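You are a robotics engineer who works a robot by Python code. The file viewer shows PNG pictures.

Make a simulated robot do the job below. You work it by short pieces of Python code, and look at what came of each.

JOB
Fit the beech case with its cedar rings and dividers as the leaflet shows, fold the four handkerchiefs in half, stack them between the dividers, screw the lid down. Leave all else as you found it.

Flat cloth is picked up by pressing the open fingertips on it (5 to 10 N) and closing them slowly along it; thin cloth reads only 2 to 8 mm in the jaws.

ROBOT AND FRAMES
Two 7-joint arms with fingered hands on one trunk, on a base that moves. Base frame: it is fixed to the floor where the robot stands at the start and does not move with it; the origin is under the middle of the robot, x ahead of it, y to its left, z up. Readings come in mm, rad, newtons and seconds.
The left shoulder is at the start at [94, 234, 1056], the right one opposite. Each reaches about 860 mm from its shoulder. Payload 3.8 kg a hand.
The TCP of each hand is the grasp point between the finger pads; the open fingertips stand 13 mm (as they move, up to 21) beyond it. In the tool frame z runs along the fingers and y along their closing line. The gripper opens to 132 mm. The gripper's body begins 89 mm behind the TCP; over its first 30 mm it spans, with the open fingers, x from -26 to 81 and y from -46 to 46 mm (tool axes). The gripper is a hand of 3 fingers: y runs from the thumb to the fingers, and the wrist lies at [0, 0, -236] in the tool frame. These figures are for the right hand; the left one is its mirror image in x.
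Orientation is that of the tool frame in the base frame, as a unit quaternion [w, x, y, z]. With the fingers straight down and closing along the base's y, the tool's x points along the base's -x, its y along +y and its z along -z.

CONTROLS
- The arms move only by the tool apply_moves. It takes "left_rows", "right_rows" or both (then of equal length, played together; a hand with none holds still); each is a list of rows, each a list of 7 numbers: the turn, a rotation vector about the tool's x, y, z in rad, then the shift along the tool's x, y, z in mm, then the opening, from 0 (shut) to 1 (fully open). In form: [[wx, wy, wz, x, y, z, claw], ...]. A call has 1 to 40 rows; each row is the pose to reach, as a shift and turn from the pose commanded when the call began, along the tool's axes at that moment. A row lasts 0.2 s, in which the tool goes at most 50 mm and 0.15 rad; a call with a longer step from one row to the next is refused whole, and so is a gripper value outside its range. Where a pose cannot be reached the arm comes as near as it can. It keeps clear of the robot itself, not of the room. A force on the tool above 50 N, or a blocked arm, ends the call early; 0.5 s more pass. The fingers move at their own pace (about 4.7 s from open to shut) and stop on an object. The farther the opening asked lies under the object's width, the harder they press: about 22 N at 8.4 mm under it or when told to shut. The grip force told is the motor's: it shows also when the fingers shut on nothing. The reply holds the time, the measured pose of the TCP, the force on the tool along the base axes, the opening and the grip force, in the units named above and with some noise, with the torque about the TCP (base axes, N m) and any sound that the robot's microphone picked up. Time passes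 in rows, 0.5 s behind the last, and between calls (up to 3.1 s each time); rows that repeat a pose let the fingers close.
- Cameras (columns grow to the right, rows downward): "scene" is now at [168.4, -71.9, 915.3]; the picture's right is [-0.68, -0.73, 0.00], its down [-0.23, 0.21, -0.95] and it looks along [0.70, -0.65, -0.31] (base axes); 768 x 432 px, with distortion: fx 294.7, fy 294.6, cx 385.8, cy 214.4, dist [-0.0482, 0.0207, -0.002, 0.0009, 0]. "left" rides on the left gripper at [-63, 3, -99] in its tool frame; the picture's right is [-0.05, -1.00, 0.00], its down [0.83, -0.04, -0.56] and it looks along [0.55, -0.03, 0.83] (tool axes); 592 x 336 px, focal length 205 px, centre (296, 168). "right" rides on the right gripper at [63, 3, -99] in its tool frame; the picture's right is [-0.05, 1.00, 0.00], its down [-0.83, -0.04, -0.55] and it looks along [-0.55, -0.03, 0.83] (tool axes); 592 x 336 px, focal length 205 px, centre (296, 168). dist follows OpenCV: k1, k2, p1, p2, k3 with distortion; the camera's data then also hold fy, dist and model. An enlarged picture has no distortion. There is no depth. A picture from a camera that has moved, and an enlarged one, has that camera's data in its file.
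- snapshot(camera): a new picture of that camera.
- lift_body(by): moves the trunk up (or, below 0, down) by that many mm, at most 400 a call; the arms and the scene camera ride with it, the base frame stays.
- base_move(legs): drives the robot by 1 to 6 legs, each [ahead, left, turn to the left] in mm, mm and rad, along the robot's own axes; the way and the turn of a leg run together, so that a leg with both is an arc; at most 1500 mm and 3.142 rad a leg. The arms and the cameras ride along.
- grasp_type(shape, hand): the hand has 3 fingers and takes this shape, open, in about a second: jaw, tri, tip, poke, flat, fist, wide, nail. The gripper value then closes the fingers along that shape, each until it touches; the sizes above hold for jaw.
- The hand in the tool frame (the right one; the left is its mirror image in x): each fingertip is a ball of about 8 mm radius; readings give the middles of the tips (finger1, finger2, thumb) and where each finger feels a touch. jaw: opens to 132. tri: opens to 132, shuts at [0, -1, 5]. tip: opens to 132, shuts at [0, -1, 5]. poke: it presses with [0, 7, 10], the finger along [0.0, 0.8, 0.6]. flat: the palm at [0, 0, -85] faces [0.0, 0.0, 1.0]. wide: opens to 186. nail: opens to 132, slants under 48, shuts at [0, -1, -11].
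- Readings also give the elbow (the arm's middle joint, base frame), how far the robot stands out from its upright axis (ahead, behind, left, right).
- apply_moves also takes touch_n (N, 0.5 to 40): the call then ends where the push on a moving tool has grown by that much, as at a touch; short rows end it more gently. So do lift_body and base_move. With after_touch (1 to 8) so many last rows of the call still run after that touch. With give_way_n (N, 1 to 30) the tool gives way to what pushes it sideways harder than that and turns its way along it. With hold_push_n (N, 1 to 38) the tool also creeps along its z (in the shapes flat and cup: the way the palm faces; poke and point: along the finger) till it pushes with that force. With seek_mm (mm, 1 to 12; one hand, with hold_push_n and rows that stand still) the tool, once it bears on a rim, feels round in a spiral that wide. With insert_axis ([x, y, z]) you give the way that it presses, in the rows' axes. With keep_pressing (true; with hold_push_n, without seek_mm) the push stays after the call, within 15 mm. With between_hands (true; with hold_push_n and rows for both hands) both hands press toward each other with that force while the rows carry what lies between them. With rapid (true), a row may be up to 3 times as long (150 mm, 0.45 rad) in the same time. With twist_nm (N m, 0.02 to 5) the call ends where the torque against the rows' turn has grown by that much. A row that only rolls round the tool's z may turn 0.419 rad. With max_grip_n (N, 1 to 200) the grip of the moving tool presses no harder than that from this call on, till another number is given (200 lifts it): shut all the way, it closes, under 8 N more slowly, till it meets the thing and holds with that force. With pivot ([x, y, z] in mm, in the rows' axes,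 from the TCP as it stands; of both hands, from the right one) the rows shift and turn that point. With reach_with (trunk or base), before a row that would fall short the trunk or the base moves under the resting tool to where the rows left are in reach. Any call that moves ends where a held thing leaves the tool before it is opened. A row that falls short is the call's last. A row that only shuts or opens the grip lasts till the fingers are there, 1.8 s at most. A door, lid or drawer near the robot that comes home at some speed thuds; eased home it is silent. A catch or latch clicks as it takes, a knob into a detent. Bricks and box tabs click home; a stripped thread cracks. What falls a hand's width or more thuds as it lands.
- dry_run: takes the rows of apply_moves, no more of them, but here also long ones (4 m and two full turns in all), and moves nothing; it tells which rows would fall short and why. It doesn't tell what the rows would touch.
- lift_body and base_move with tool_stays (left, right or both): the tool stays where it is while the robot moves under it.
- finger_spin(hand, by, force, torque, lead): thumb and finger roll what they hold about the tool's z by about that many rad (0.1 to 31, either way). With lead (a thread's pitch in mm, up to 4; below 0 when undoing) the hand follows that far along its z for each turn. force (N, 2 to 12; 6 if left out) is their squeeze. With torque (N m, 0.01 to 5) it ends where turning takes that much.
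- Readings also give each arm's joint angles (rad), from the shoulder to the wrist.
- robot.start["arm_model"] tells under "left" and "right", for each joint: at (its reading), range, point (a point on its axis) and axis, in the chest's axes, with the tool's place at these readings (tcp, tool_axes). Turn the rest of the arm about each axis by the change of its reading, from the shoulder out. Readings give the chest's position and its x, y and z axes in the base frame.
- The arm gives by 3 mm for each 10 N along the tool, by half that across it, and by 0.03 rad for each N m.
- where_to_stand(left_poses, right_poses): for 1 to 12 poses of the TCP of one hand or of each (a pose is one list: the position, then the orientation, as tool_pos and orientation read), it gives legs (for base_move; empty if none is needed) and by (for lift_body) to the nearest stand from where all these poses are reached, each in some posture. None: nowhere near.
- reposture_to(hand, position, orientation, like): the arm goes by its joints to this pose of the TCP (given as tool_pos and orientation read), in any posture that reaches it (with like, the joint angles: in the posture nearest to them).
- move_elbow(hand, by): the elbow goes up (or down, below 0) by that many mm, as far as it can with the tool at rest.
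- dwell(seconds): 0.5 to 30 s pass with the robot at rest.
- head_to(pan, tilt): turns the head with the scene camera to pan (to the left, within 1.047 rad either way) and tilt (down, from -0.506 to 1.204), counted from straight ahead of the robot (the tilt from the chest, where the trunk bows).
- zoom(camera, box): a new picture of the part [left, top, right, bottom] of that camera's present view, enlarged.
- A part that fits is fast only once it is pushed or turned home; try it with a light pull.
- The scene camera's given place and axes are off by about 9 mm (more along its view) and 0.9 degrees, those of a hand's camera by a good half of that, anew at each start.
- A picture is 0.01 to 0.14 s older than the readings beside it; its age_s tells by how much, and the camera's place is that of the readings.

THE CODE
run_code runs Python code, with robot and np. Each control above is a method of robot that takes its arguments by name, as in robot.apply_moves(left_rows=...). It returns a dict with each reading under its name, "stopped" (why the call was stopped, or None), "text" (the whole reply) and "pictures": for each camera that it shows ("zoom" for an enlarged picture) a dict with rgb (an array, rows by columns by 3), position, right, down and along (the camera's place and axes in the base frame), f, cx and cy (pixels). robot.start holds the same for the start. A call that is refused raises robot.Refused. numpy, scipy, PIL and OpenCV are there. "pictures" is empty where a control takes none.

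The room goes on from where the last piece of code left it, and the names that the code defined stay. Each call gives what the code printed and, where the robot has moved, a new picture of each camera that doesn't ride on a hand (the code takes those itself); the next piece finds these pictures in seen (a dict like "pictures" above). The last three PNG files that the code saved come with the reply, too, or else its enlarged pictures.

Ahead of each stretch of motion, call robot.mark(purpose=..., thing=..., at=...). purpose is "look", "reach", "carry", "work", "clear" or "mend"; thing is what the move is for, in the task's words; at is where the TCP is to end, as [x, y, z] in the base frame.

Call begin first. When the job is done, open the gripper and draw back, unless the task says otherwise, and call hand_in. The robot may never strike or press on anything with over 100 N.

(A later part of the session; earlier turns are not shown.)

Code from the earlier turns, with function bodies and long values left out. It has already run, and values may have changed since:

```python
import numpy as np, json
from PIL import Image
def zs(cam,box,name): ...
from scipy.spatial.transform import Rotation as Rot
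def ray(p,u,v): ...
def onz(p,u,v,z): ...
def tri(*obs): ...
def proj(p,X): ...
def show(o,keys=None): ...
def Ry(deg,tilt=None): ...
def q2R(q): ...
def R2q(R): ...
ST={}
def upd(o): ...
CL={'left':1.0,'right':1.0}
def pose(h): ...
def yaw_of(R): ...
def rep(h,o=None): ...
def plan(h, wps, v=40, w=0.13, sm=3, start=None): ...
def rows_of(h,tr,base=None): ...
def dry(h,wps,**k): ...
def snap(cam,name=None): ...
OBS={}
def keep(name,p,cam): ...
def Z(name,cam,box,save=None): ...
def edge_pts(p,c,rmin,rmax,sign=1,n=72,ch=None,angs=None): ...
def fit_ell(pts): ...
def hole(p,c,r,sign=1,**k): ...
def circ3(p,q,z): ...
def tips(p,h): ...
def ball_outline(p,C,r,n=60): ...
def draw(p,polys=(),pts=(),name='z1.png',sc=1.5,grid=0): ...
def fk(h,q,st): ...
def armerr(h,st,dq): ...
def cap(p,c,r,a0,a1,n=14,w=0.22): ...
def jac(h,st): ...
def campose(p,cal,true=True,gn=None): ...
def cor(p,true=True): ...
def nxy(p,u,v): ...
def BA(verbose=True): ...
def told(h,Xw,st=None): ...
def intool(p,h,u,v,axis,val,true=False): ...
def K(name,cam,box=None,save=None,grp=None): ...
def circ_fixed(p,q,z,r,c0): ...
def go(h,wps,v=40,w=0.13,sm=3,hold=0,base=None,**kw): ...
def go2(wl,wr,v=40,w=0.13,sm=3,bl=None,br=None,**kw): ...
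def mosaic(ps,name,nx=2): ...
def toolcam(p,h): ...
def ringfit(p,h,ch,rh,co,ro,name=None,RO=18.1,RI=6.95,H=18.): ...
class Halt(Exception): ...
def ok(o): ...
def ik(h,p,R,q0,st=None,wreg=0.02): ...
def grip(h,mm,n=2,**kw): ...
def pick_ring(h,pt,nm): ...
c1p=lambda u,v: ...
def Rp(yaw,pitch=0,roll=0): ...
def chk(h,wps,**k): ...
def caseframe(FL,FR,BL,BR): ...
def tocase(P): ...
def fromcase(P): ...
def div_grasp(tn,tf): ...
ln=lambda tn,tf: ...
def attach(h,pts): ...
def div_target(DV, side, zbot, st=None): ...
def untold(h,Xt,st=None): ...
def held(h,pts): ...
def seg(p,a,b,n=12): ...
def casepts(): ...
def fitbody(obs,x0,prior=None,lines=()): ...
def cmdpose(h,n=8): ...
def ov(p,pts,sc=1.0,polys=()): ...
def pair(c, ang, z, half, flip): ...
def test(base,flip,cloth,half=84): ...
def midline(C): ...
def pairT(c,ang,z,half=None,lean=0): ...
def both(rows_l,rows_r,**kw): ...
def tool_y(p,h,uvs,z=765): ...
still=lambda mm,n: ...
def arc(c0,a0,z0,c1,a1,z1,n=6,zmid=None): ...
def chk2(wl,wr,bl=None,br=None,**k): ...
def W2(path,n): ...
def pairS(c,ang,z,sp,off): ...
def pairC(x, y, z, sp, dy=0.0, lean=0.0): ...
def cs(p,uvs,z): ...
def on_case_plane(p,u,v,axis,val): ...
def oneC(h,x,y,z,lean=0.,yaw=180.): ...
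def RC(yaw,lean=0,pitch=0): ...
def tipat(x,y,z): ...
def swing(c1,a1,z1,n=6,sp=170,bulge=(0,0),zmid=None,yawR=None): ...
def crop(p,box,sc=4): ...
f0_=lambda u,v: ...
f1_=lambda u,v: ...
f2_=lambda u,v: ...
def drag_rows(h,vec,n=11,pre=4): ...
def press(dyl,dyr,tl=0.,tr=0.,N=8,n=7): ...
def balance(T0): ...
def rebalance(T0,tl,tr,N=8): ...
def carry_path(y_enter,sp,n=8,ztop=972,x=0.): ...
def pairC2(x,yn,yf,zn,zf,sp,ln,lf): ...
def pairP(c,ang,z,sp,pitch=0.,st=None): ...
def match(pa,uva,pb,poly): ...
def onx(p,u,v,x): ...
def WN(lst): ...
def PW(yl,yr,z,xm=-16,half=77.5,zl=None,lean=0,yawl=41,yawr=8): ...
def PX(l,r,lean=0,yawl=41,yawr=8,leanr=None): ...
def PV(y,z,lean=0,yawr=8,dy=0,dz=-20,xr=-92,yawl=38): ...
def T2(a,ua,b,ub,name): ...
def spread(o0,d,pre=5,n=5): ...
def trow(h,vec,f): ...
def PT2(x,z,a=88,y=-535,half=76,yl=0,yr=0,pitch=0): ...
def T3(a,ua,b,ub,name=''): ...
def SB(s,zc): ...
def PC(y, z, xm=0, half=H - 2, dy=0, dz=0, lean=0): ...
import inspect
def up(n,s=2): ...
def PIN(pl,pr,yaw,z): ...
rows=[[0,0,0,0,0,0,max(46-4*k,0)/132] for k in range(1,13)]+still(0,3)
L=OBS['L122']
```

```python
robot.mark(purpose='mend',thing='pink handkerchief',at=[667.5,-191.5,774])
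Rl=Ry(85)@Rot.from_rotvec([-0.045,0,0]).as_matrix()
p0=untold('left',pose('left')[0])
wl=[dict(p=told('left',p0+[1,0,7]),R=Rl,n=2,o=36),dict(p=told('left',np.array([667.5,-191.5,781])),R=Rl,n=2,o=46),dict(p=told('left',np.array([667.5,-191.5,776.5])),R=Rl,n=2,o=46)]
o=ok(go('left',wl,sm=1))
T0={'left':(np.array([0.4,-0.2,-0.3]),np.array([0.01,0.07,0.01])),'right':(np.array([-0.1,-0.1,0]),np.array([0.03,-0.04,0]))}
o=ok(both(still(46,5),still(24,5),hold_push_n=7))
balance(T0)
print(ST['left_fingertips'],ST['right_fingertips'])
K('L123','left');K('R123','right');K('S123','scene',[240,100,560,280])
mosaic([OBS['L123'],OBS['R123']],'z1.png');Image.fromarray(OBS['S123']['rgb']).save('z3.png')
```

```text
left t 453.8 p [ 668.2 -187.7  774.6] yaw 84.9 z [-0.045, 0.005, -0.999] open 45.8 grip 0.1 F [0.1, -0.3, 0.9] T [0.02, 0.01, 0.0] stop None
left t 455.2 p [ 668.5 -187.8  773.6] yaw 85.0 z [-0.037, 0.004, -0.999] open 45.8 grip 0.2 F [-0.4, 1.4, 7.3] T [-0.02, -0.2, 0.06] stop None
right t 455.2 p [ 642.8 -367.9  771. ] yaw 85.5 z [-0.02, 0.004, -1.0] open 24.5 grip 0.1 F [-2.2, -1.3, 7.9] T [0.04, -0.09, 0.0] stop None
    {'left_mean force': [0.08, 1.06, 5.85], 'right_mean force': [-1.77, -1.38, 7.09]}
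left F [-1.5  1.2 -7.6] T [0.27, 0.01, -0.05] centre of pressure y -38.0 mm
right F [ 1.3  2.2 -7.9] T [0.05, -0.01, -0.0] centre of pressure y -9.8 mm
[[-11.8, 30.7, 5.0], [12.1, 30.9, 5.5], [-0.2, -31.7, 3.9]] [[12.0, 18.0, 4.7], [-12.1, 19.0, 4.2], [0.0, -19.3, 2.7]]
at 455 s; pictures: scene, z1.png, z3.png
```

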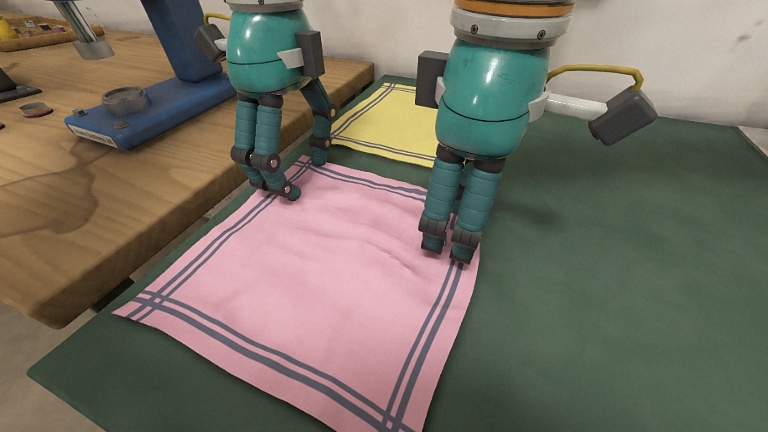

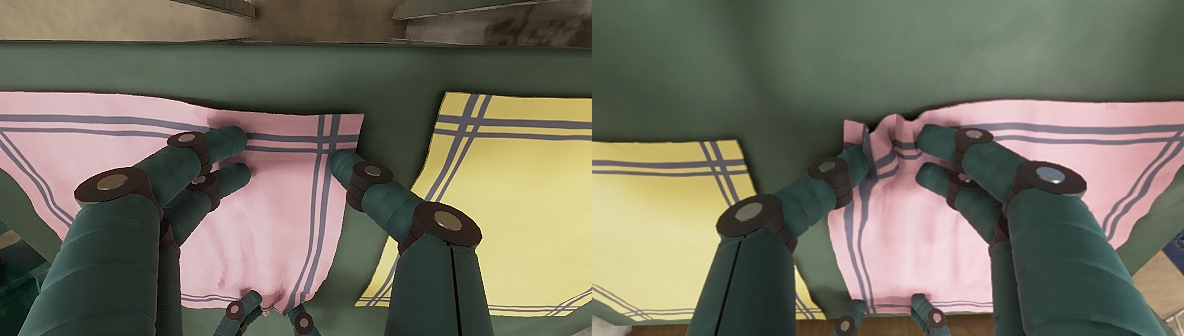

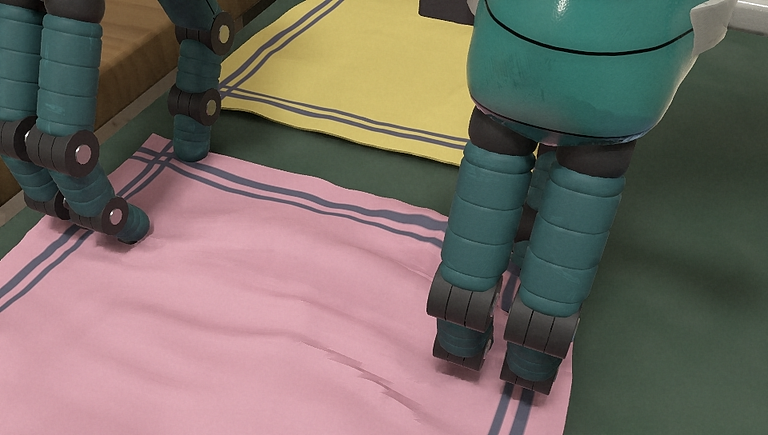

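```python
robot.mark(purpose='work',thing='pink handkerchief',at=[667.5,-191.5,773])
ops=[46,46]+[max(46-4*k,0) for k in range(1,13)]+[0,0,0]
rl=[[min(0.006*(k+1),0.011),0,0,0,0,0,op/132] for k,op in enumerate(ops)]
rr=[[0,0,0,0,0,0,min(op,24)/132] for op in ops]
o=both(rl,rr,hold_push_n=8)
print(ST['left_fingertips'],ST['right_fingertips'])
K('L124','left');K('R124','right');K('S124','scene',[240,100,560,280])
mosaic([OBS['L124'],OBS['R124']],'z1.png');Image.fromarray(OBS['S124']['rgb']).save('z3.png')
```

```text
left t 462.2 p [ 666.3 -188.   769.7] yaw 85.1 z [-0.041, 0.006, -0.999] open 1.0 grip 22.1 F [-2.0, -0.1, 7.3] T [0.1, 0.11, 0.04] stop None
right t 462.2 p [ 641.2 -368.   769.2] yaw 85.5 z [-0.022, 0.004, -1.0] open 5.9 grip 22.2 F [-3.0, -0.4, 8.3] T [0.02, 0.05, -0.03] stop None
    {'left_mean force': [-0.88, 0.51, 7.53], 'right_mean force': [-2.09, -0.42, 7.65]}
[[-12.3, 4.1, 2.0], [12.2, 1.9, 1.9], [0.4, 1.0, -1.4]] [[12.2, 8.4, 2.8], [-11.6, 4.5, 2.9], [-0.5, -4.9, 1.4]]
at 462 s; pictures: scene, z1.png, z3.png
```

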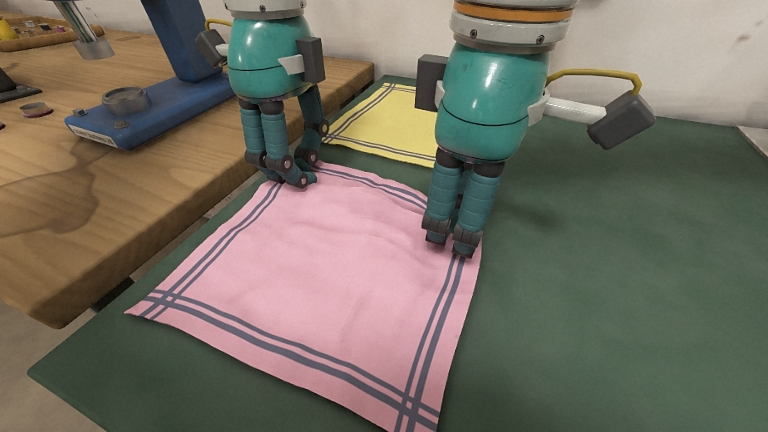

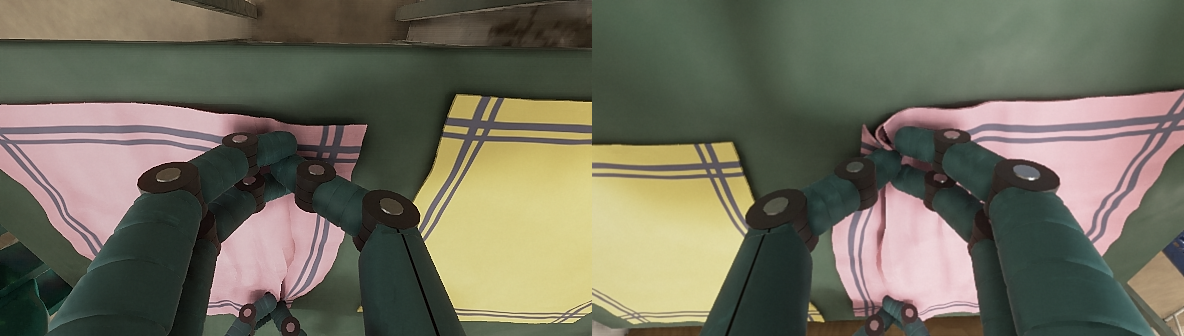

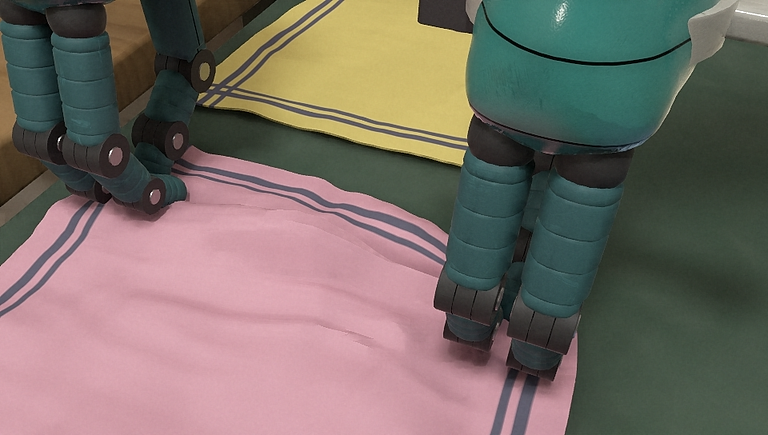

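```python
K('L124a','left',[210,100,380,200],grp='L124');K('R124a','right',[230,100,400,200],grp='R124');K('R124b','right',[240,260,370,336],grp='R124');K('L124b','left',[210,240,360,336],grp='L124')
mosaic([OBS['L124a'],OBS['R124a'],OBS['L124b'],OBS['R124b']],'z1.png')
K('S124a','scene',[250,140,370,215],save='z2.png',grp='S124')
```

```text
at 462 s; pictures: z1.png, z2.png
```

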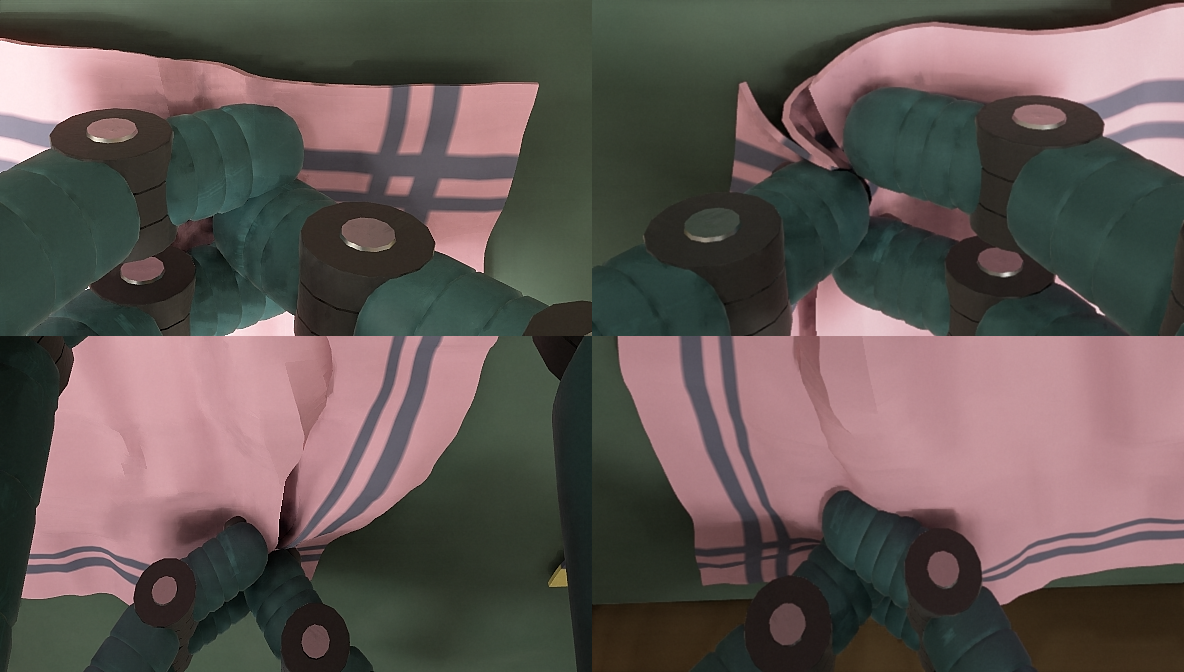

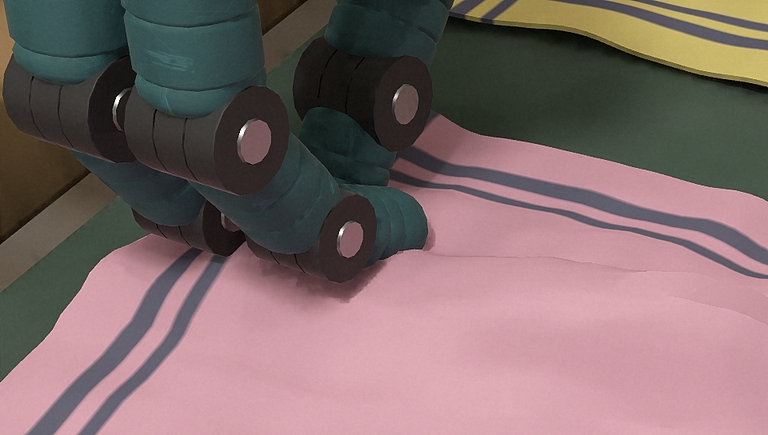

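```python
robot.mark(purpose='mend',thing='pink handkerchief',at=[667.5,-191.5,786])
Rl=Ry(85)@Rot.from_rotvec([-0.025,0,0]).as_matrix()
wl=[dict(p=told('left',np.array([666.5,-191.5,784])),R=Rl,n=2,o=0),dict(p=told('left',np.array([666.5,-191.5,787])),R=Rl,n=7,o=46)]
o=ok(go('left',wl,sm=1))
K('L125','left');K('R125','right');K('S125','scene',[240,100,560,280])
K('L125a','left',[170,80,420,240],grp='L125');K('R125b','right',[220,240,390,336],grp='R125')
mosaic([OBS['L125'],OBS['R125'],OBS['L125a'],OBS['R125b']],'z1.png');Image.fromarray(OBS['S125']['rgb']).save('z3.png')
```

```text
left t 464.8 p [ 668.5 -188.3  784. ] yaw 85.1 z [-0.021, -0.0, -1.0] open 46.5 grip 0.1 F [0.3, -0.2, -0.4] T [0.0, 0.06, 0.01] stop None
at 465 s; pictures: scene, z1.png, z3.png
```

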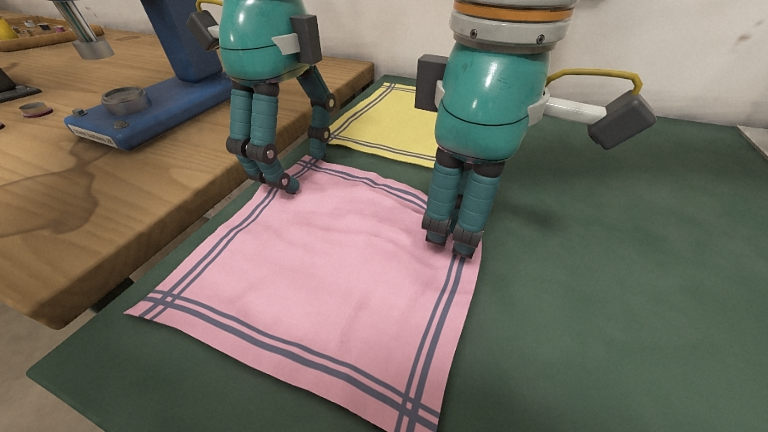

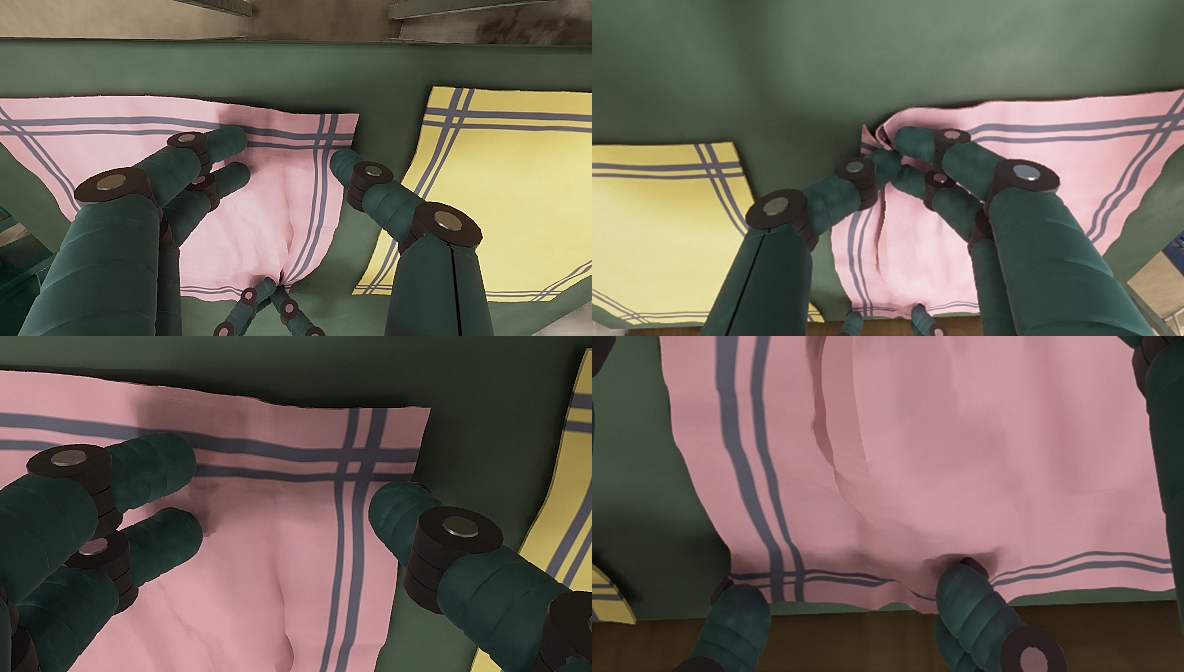

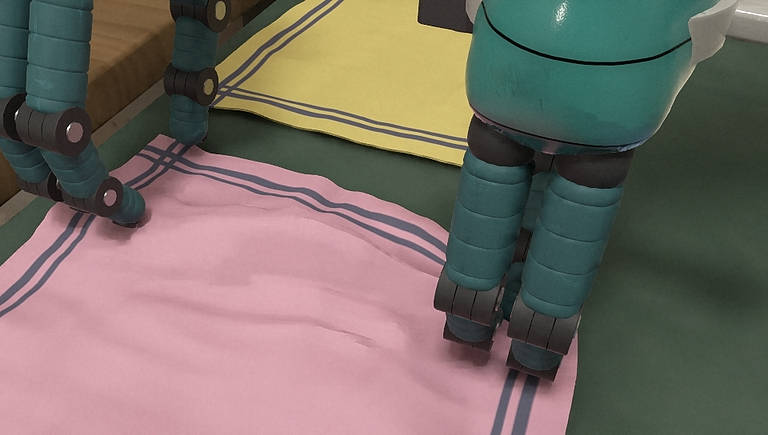

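```python
L=OBS['L125']
for uv in [(359,114),(350,155),(300,114),(290,190)]: print(onz(cor(L),*uv,762))
Rl=Ry(85)@Rot.from_rotvec([-0.015,0,0]).as_matrix()
robot.mark(purpose='work',thing='pink handkerchief',at=[666.5,-191.5,774])
o=ok(go('left',[dict(p=told('left',np.array([666.5,-191.5,775.5])),R=Rl,n=2,o=46)],sm=1))
o=ok(upd(robot.apply_moves(left_rows=still(46,4),hold_push_n=6)));rep('left',o);balance(T0)
```

```text
[ 708.8 -171.8  762. ]
[ 706.6 -199.2  762. ]
[ 674.7 -170.7  762. ]
[ 665.6 -228.1  762. ]
left t 465.8 p [ 666.2 -188.2  774.5] yaw 85.1 z [-0.014, 0.001, -1.0] open 46.5 grip 0.0 F [0.4, -0.2, -0.2] T [0.0, 0.07, 0.01] stop None
left t 467.0 p [ 666.9 -187.7  773.3] yaw 85.1 z [-0.01, 0.005, -1.0] open 45.1 grip 0.1 F [-0.5, 1.4, 8.3] T [0.06, -0.01, 0.03] stop None
    {'left_mean force': [-0.07, 0.82, 4.85], 'right_mean force': [-3.12, -0.4, 8.49]}
left F [-1.5  1.1 -8.6] T [0.08, -0.06, -0.02] centre of pressure y -10.5 mm
right F [ 0.4  3.1 -9. ] T [-0.05, 0.03, 0.03] centre of pressure y 0.8 mm
at 467 s; pictures: scene
```

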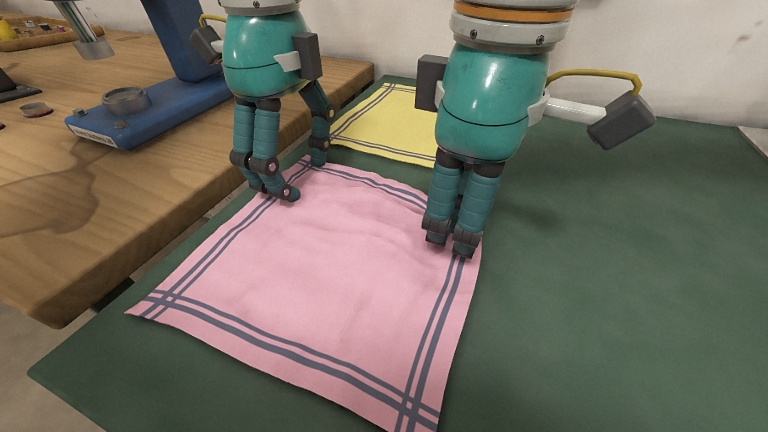

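```python
K('L126','left')
rows=[[0,0,0,0,0,0,op/132] for op in (42,38,34,30,26)]
o=upd(robot.apply_moves(left_rows=rows,hold_push_n=6));CL['left']=26/132;rep('left',o);balance(T0);print(ST['left_fingertips'])
K('L127','left');K('L127a','left',[170,80,420,240],grp='L127');K('R127b','right',[220,240,390,336])
mosaic([OBS['L126'],OBS['L127'],OBS['L127a'],OBS['R127b']],'z1.png')
```

```text
left t 469.7 p [ 667.3 -188.5  772.3] yaw 85.1 z [-0.011, 0.003, -1.0] open 23.8 grip 1.8 F [-0.1, 0.0, 5.5] T [0.01, 0.05, 0.01] stop None
    {'left_mean force': [-0.6, 0.23, 5.43], 'right_mean force': [-3.04, -0.3, 8.47]}
left F [-0.2  0.6 -5.8] T [0.02, -0.0, -0.0] centre of pressure y -4.7 mm
right F [ 0.5  3.5 -8.2] T [-0.08, 0.01, 0.03] centre of pressure y 4.2 mm
[[-12.0, 19.1, 3.6], [11.9, 18.7, 3.1], [0.1, -17.5, 4.2]]
at 470 s; pictures: scene, z1.png
```

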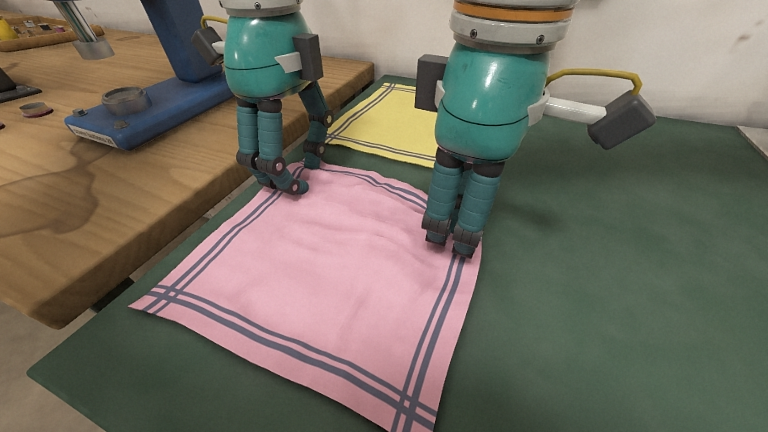

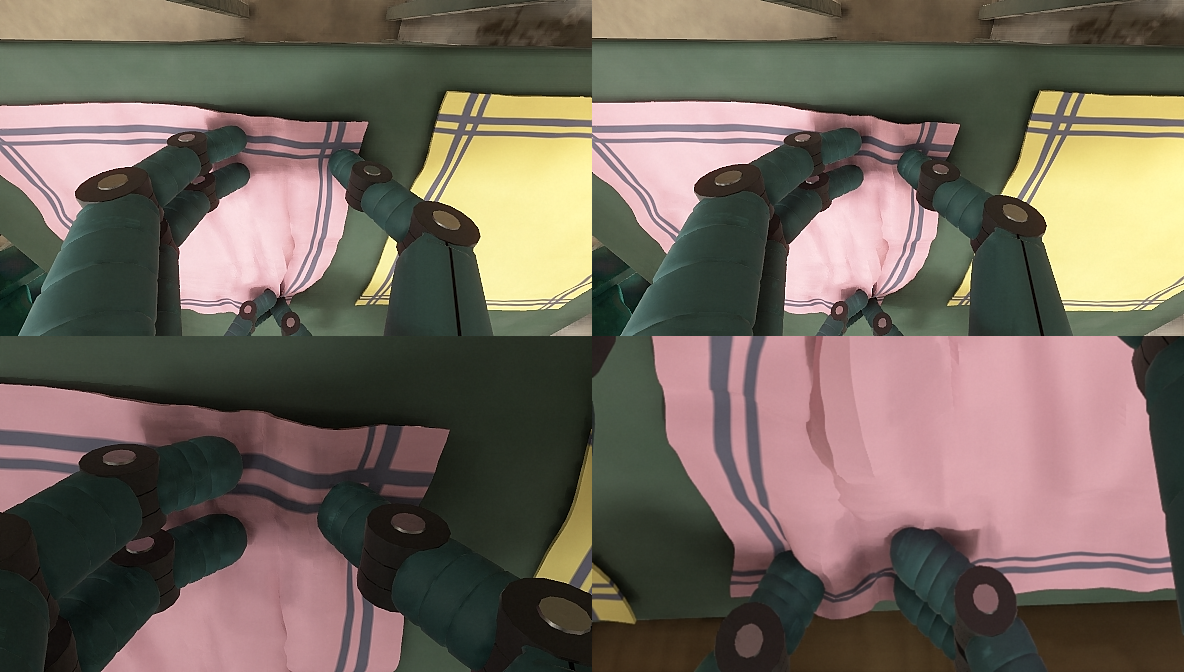

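```python
rows=[[0,0,0,0,-(24-op)*0.55,0,op/132] for op in (21,18,15,12,9,6,3,0,0,0,0)]
o=upd(robot.apply_moves(left_rows=rows,hold_push_n=6));CL['left']=0;rep('left',o);balance(T0);print(ST['left_fingertips'])
K('L128','left');K('L128a','left',[190,90,400,220],grp='L128');K('R128b','right',[220,240,390,336]);K('S128','scene',[250,140,370,215])
mosaic([OBS['L128'],OBS['L128a'],OBS['R128b'],OBS['S128']],'z1.png')
```

```text
left t 472.3 p [ 678.1 -189.6  771.4] yaw 85.1 z [-0.015, 0.002, -1.0] open 3.8 grip 21.9 F [-4.1, 0.1, 7.1] T [0.05, 0.09, 0.04] stop None
    {'left_mean force': [-4.11, 0.09, 6.34], 'right_mean force': [-2.73, -0.14, 8.0]}
left F [ 0.1  4.6 -7.3] T [-0.02, -0.04, -0.03] centre of pressure y -5.0 mm
right F [ 0.4  2.7 -7.6] T [-0.07, -0.01, 0.03] centre of pressure y 4.6 mm
[[-12.0, 8.8, 3.4], [11.7, 5.9, 2.5], [0.0, -3.1, -0.3]]
at 472 s; pictures: scene, z1.png
```

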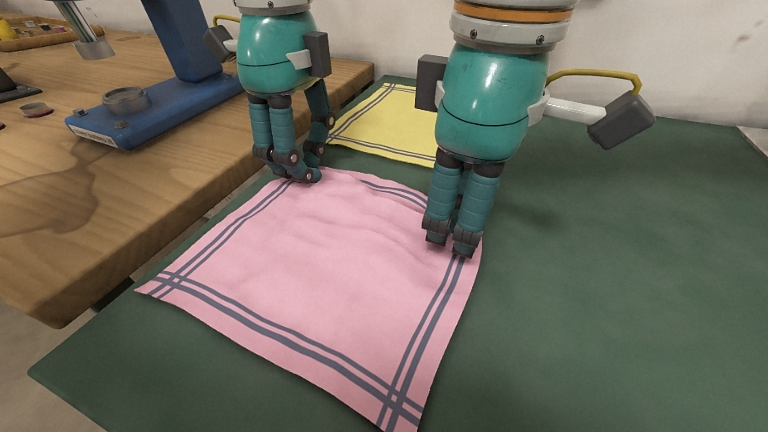

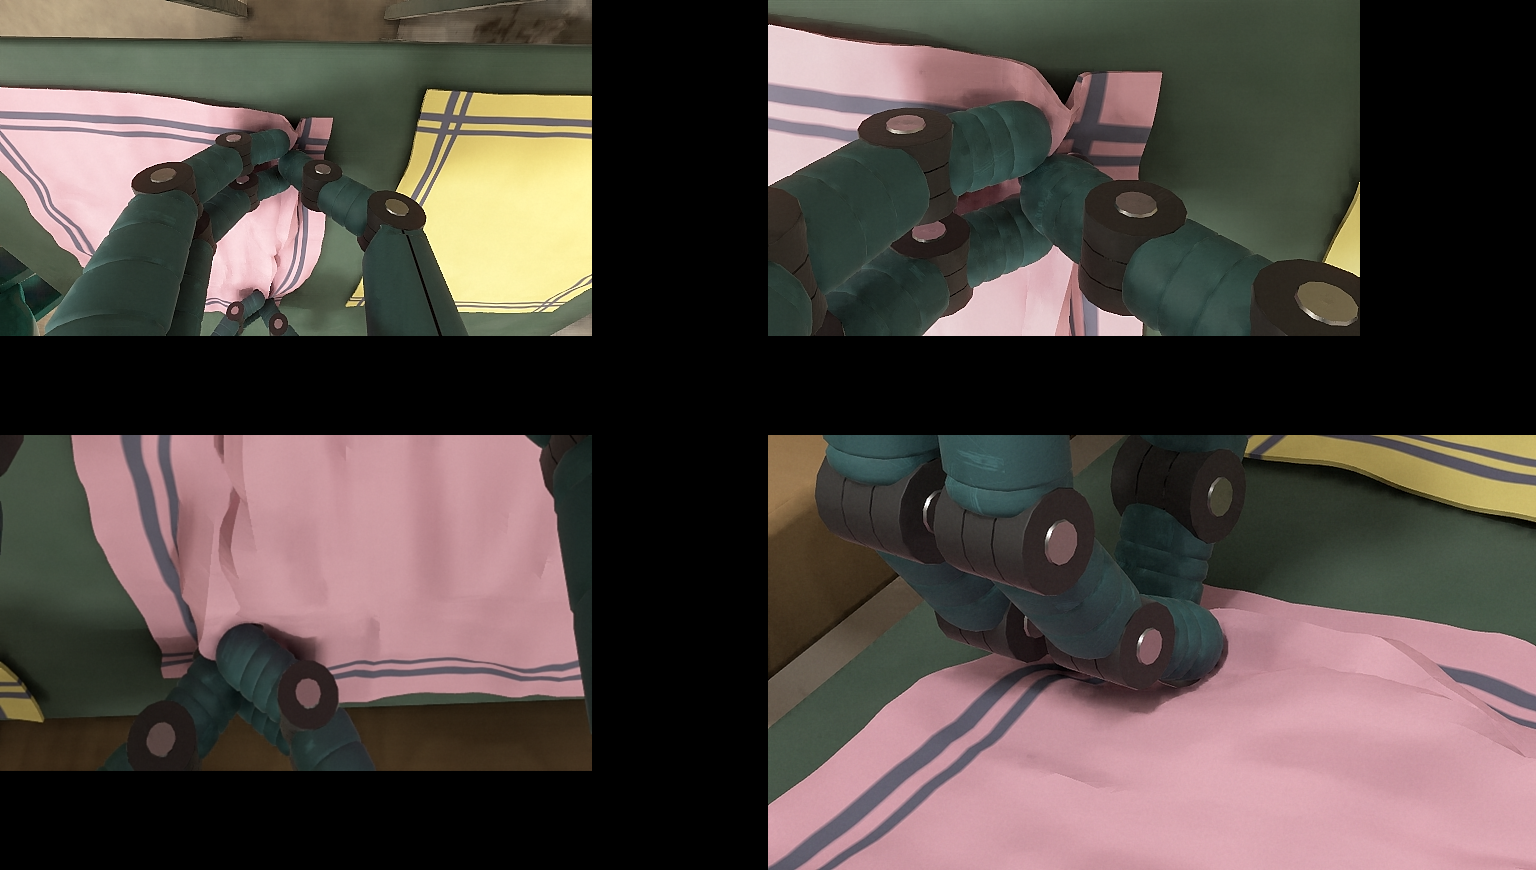

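```python
pl=untold('left',pose('left')[0]);pr=untold('right',pose('right')[0]);print(pl,pr,np.linalg.norm(pl-pr))
robot.mark(purpose='carry',thing='pink handkerchief',at=[650,-192,850])
m=(pl+pr)/2
wl,wr=WN([(PT2(m[0],790,a=79,y=m[1],half=88.5,yl=6,yr=6.5),3),(PT2(m[0]-15,850,a=83,y=m[1],half=88.5,yl=2,yr=2),4)])
chk2(wl,wr);o=ok(go2(wl,wr,sm=2))
K('L129','left');K('R129','right')
mosaic([OBS['L129'],OBS['R129']],'z1.png')
```

```text
[ 677.5 -192.9  771.7] [ 642.4 -366.8  770.8] 177.36290226028393
left t 474.6 p [ 658.3 -189.1  845.9] yaw 84.6 z [-0.002, -0.004, -1.0] open 2.4 grip 22.1 F [0.2, -0.2, -0.5] T [-0.02, 0.04, 0.0] stop None
right t 474.6 p [ 635.7 -369.5  845.5] yaw 85.1 z [-0.001, -0.001, -1.0] open 4.2 grip 22.2 F [-0.1, -0.3, -0.5] T [0.1, -0.03, -0.01] stop None
at 475 s; pictures: scene, z1.png
```

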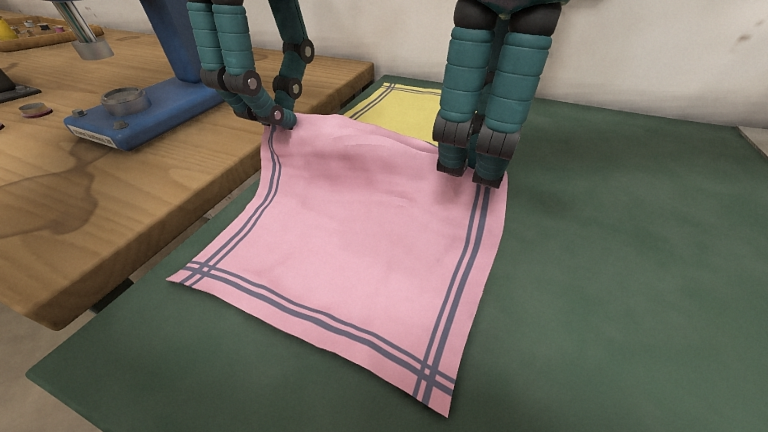

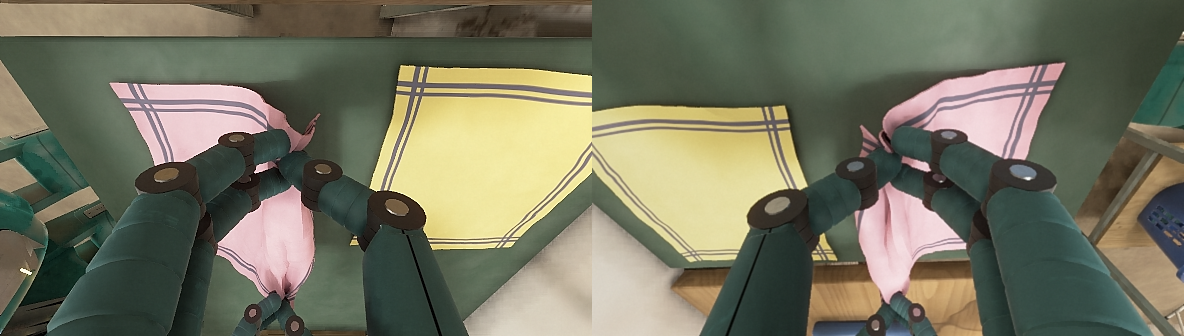

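```python
K('L129a','left',[230,95,350,200],grp='L129');K('R129a','right',[240,105,350,200],grp='R129');K('R129b','right',[265,265,345,325],grp='R129');K('S129','scene',[240,90,330,150])
mosaic([OBS['L129a'],OBS['R129a'],OBS['R129b'],OBS['S129']],'z1.png');print(ST['left_fingertips'],ST['right_fingertips'])
```

```text
[[-11.9, 6.0, 4.2], [12.0, 4.4, 2.1], [0.2, -2.1, 0.6]] [[12.2, 6.2, 2.9], [-11.6, 4.5, 2.9], [0.0, -4.1, 0.9]]
at 475 s; pictures: z1.png
```

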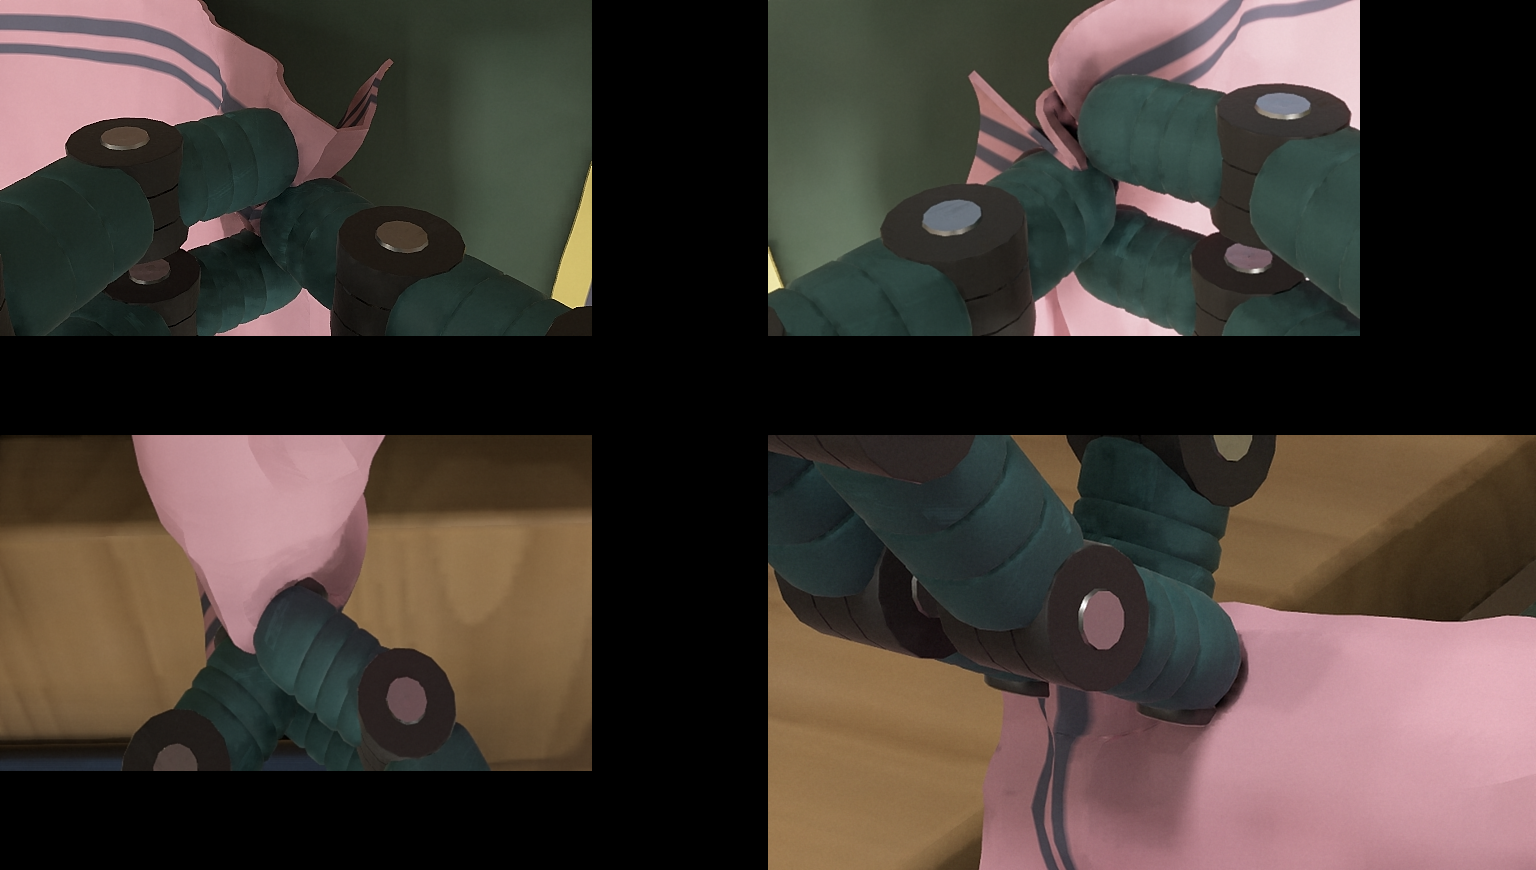

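```python
robot.mark(purpose='carry',thing='pink handkerchief',at=[564,-742,1045])
lst=[(PT2(610,950,a=86,y=-285,half=88),4),(PT2(612,1035,a=100,y=-335,half=87.5),5),(PT2(635,1050,a=140,y=-450,half=87.5),8),(PT2(650,1045,a=175.3,y=-552,half=87.5),8)]
wl,wr=WN(lst)
chk2(wl,wr);o=ok(go2(wl,wr,sm=4))
o=upd(robot.head_to(pan=-0.65,tilt=0.6))
K('S130','scene');K('L130','left');K('R130','right');mosaic([OBS['L130'],OBS['R130']],'z1.png')
```

```text
left t 480.0 p [ 567.3 -511.4 1044.3] yaw 167.9 z [-0.001, 0.006, -1.0] open 0.0 grip 21.8 F [0.2, -0.1, -0.5] T [-0.02, 0.05, 0.02] stop stopped in row 26 (left hand): the held thing left the tool; the commanded pose is now the measured one
right t 480.0 p [ 729.9 -549.3 1043.4] yaw 167.5 z [0.0, 0.002, -1.0] open 3.8 grip 22.1 F [-0.8, -0.3, -0.4] T [0.06, -0.15, -0.02] stop stopped in row 26 (left hand): the held thing left the tool; the commanded pose is now the measured one
    {'stopped in row 26 (left hand)': 'the held thing left the tool; the commanded pose is now the measured one'}
Traceback (most recent call last):
  File "code230", line 4, in <module>
    chk2(wl,wr);o=ok(go2(wl,wr,sm=4))
                  ~~^^^^^^^^^^^^^^^^^
  File "code30", line 5, in ok
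    if o['stopped'] is not None or bad: raise Halt(str(o['stopped'])+str([(k,o[k]) for k in bad]))
                                        ^^^^^^^^^^^^^^^^^^^^^^^^^^^^^^^^^^^^^^^^^^^^^^^^^^^^^^^^^^
Halt: stopped in row 26 (left hand): the held thing left the tool; the commanded pose is now the measured one[]
at 480 s; pictures: scene
```

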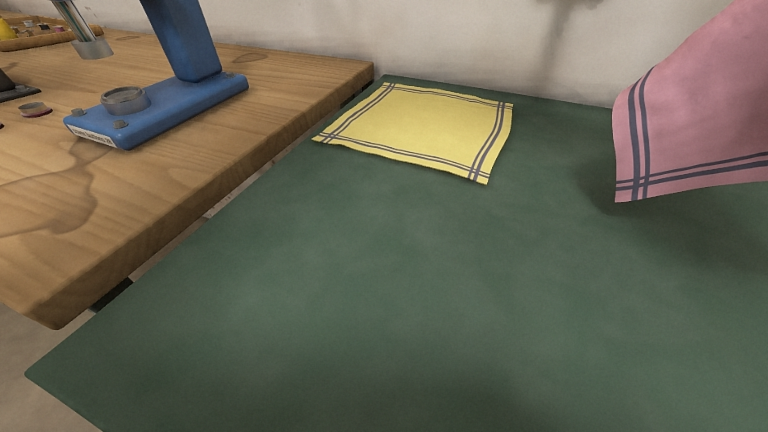

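```python
K('L130','left');K('R130','right');draw(OBS['L130'],name='z1.png',sc=2,grid=50);draw(OBS['R130'],name='z2.png',sc=2,grid=50);print(ST['left_fingertips'],ST['right_fingertips'])
```

```text
[[-12.6, -1.4, 0.5], [12.0, 0.7, 3.6], [-0.3, 2.2, -1.0]] [[12.2, 6.2, 2.9], [-11.6, 4.5, 2.9], [0.0, -4.1, 0.9]]
at 483 s; pictures: z1.png, z2.png
```

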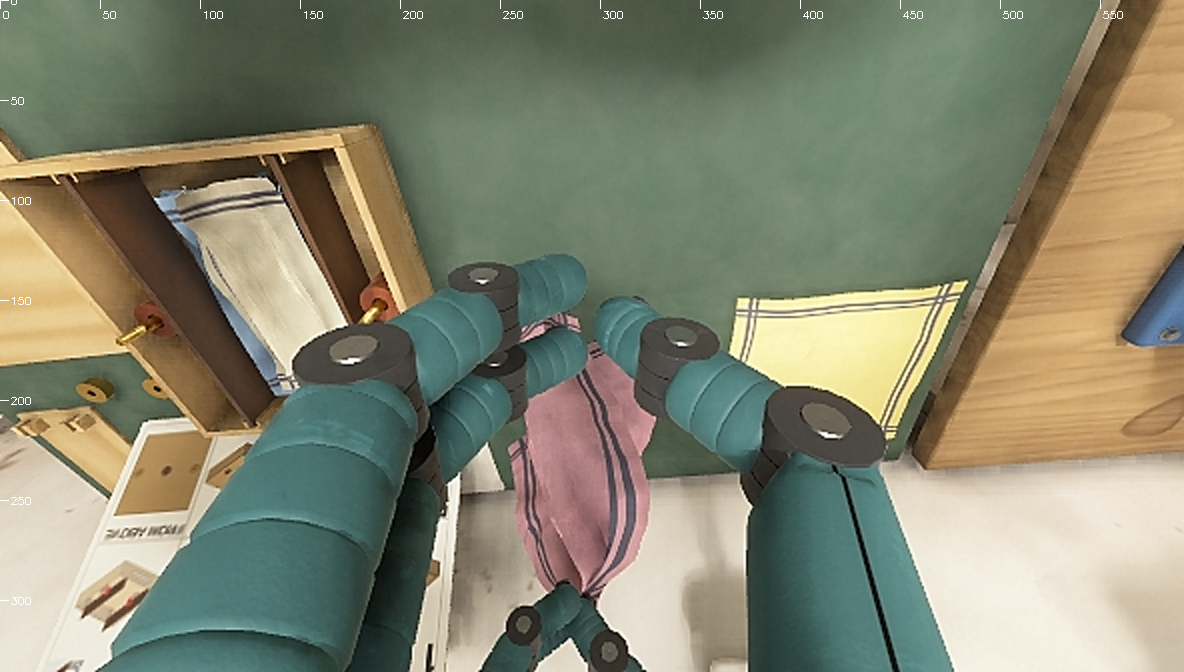

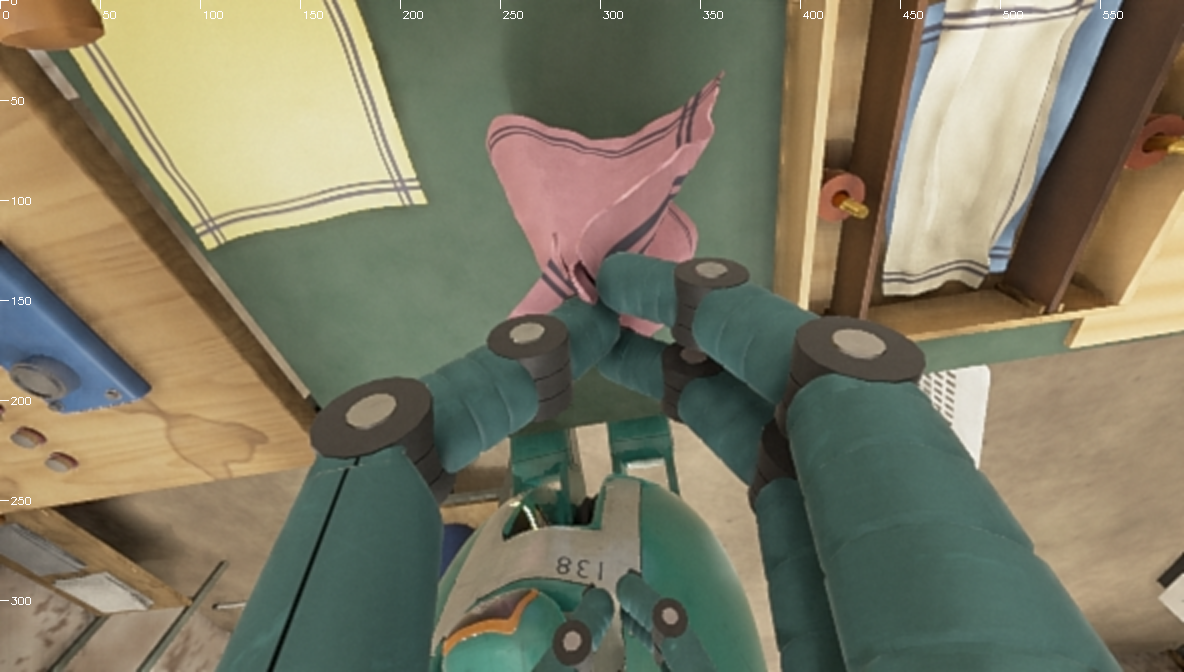

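```python
def TW(h,p,yaw,**k): return dict(p=told(h,np.array(p,float)),R=Ry(yaw),**k)
robot.mark(purpose='mend',thing='pink handkerchief',at=[535,-503,1070])
wl=[TW('left',(585,-400,1040),150,n=4,o=46),TW('left',(610,-270,990),125,n=6,o=46)]
wr=[TW('right',(725,-548,1072),155,n=3),TW('right',(630,-530,1075),115,n=7),TW('right',(535,-503,1070),82,n=8)]
chk2(wl,wr);o=ok(go2(wl,wr,sm=3))
K('L131','left');K('R131','right');draw(OBS['L131'],name='z1.png',sc=2,grid=50);draw(OBS['R131'],name='z2.png',sc=2,grid=50)
```

```text
left t 488.0 p [ 611.7 -268.5  991.2] yaw 125.1 z [0.005, -0.003, -1.0] open 44.8 grip 0.1 F [0.4, -0.2, -0.4] T [-0.01, 0.07, 0.02] stop None
right t 488.0 p [ 534.4 -503.5 1069.1] yaw 82.0 z [-0.0, -0.003, -1.0] open 3.8 grip 22.5 F [-0.3, -0.2, -0.4] T [0.04, -0.07, 0.02] stop None
at 488 s; pictures: scene, z1.png, z2.png
```

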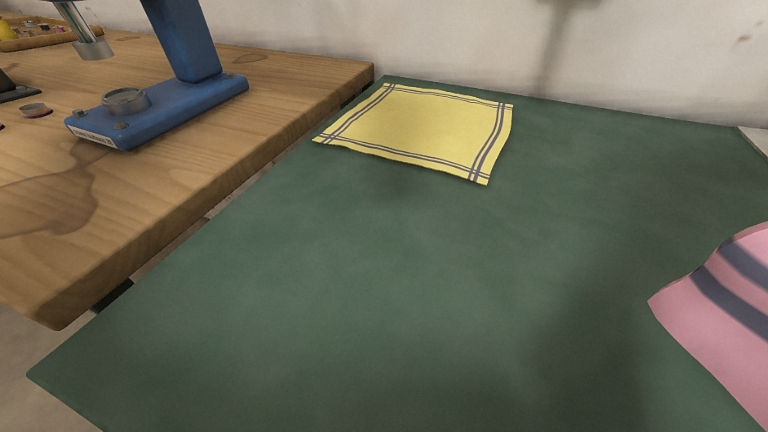

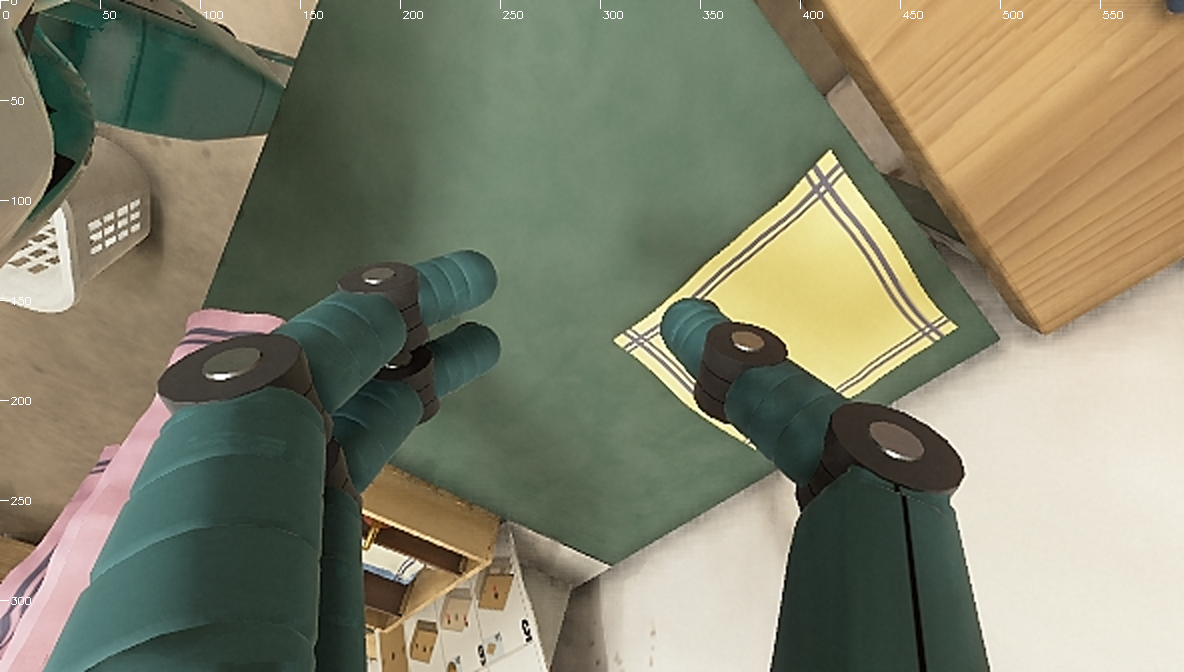

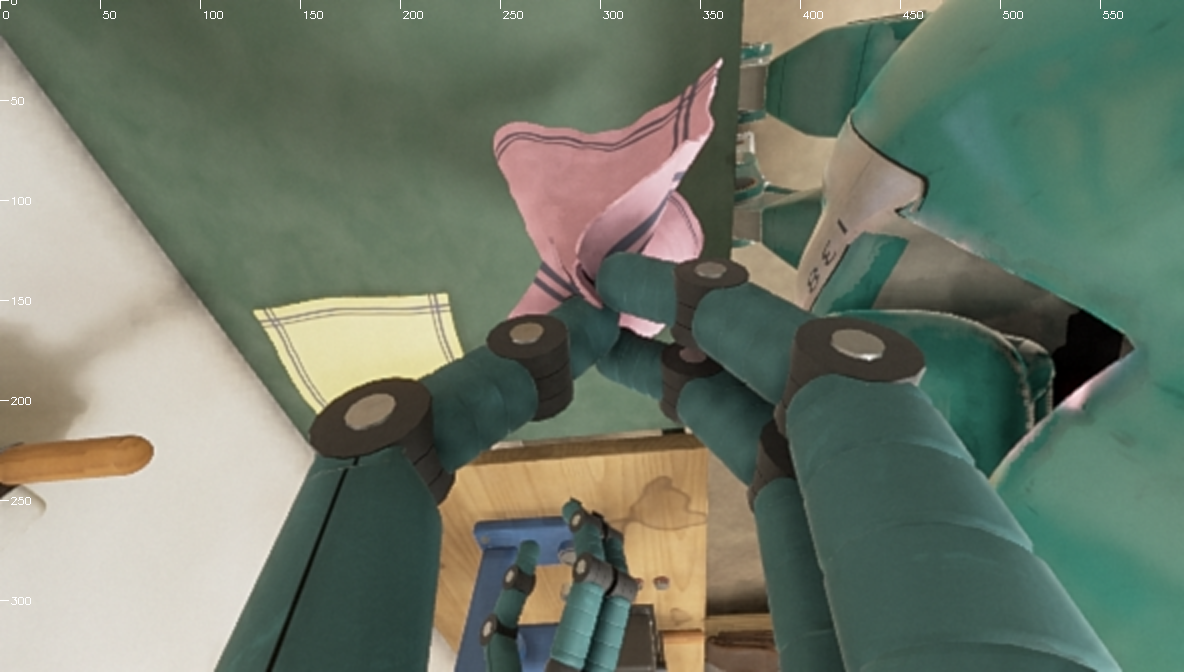

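```python
robot.mark(purpose='mend',thing='pink handkerchief',at=[795,-540,790])
wr=[TW('right',(545,-504,1030),82,n=2),TW('right',(670,-518,915),98,n=7),TW('right',(795,-540,795),128,n=8)]
chk('right',wr);o=ok(go('right',wr,sm=2))
o=upd(robot.head_to(pan=-0.3,tilt=0.75))
K('L132','left');K('R132','right');K('S132','scene');draw(OBS['L132'],name='z1.png',sc=2,grid=50);draw(OBS['R132'],name='z2.png',sc=2,grid=50)
```

```text
right t 492.4 p [ 793.5 -539.3  791.6] yaw 128.2 z [-0.003, 0.004, -1.0] open 3.8 grip 21.6 F [-0.4, -0.2, -0.2] T [0.04, -0.07, -0.01] stop None
at 494 s; pictures: scene, z1.png, z2.png
```

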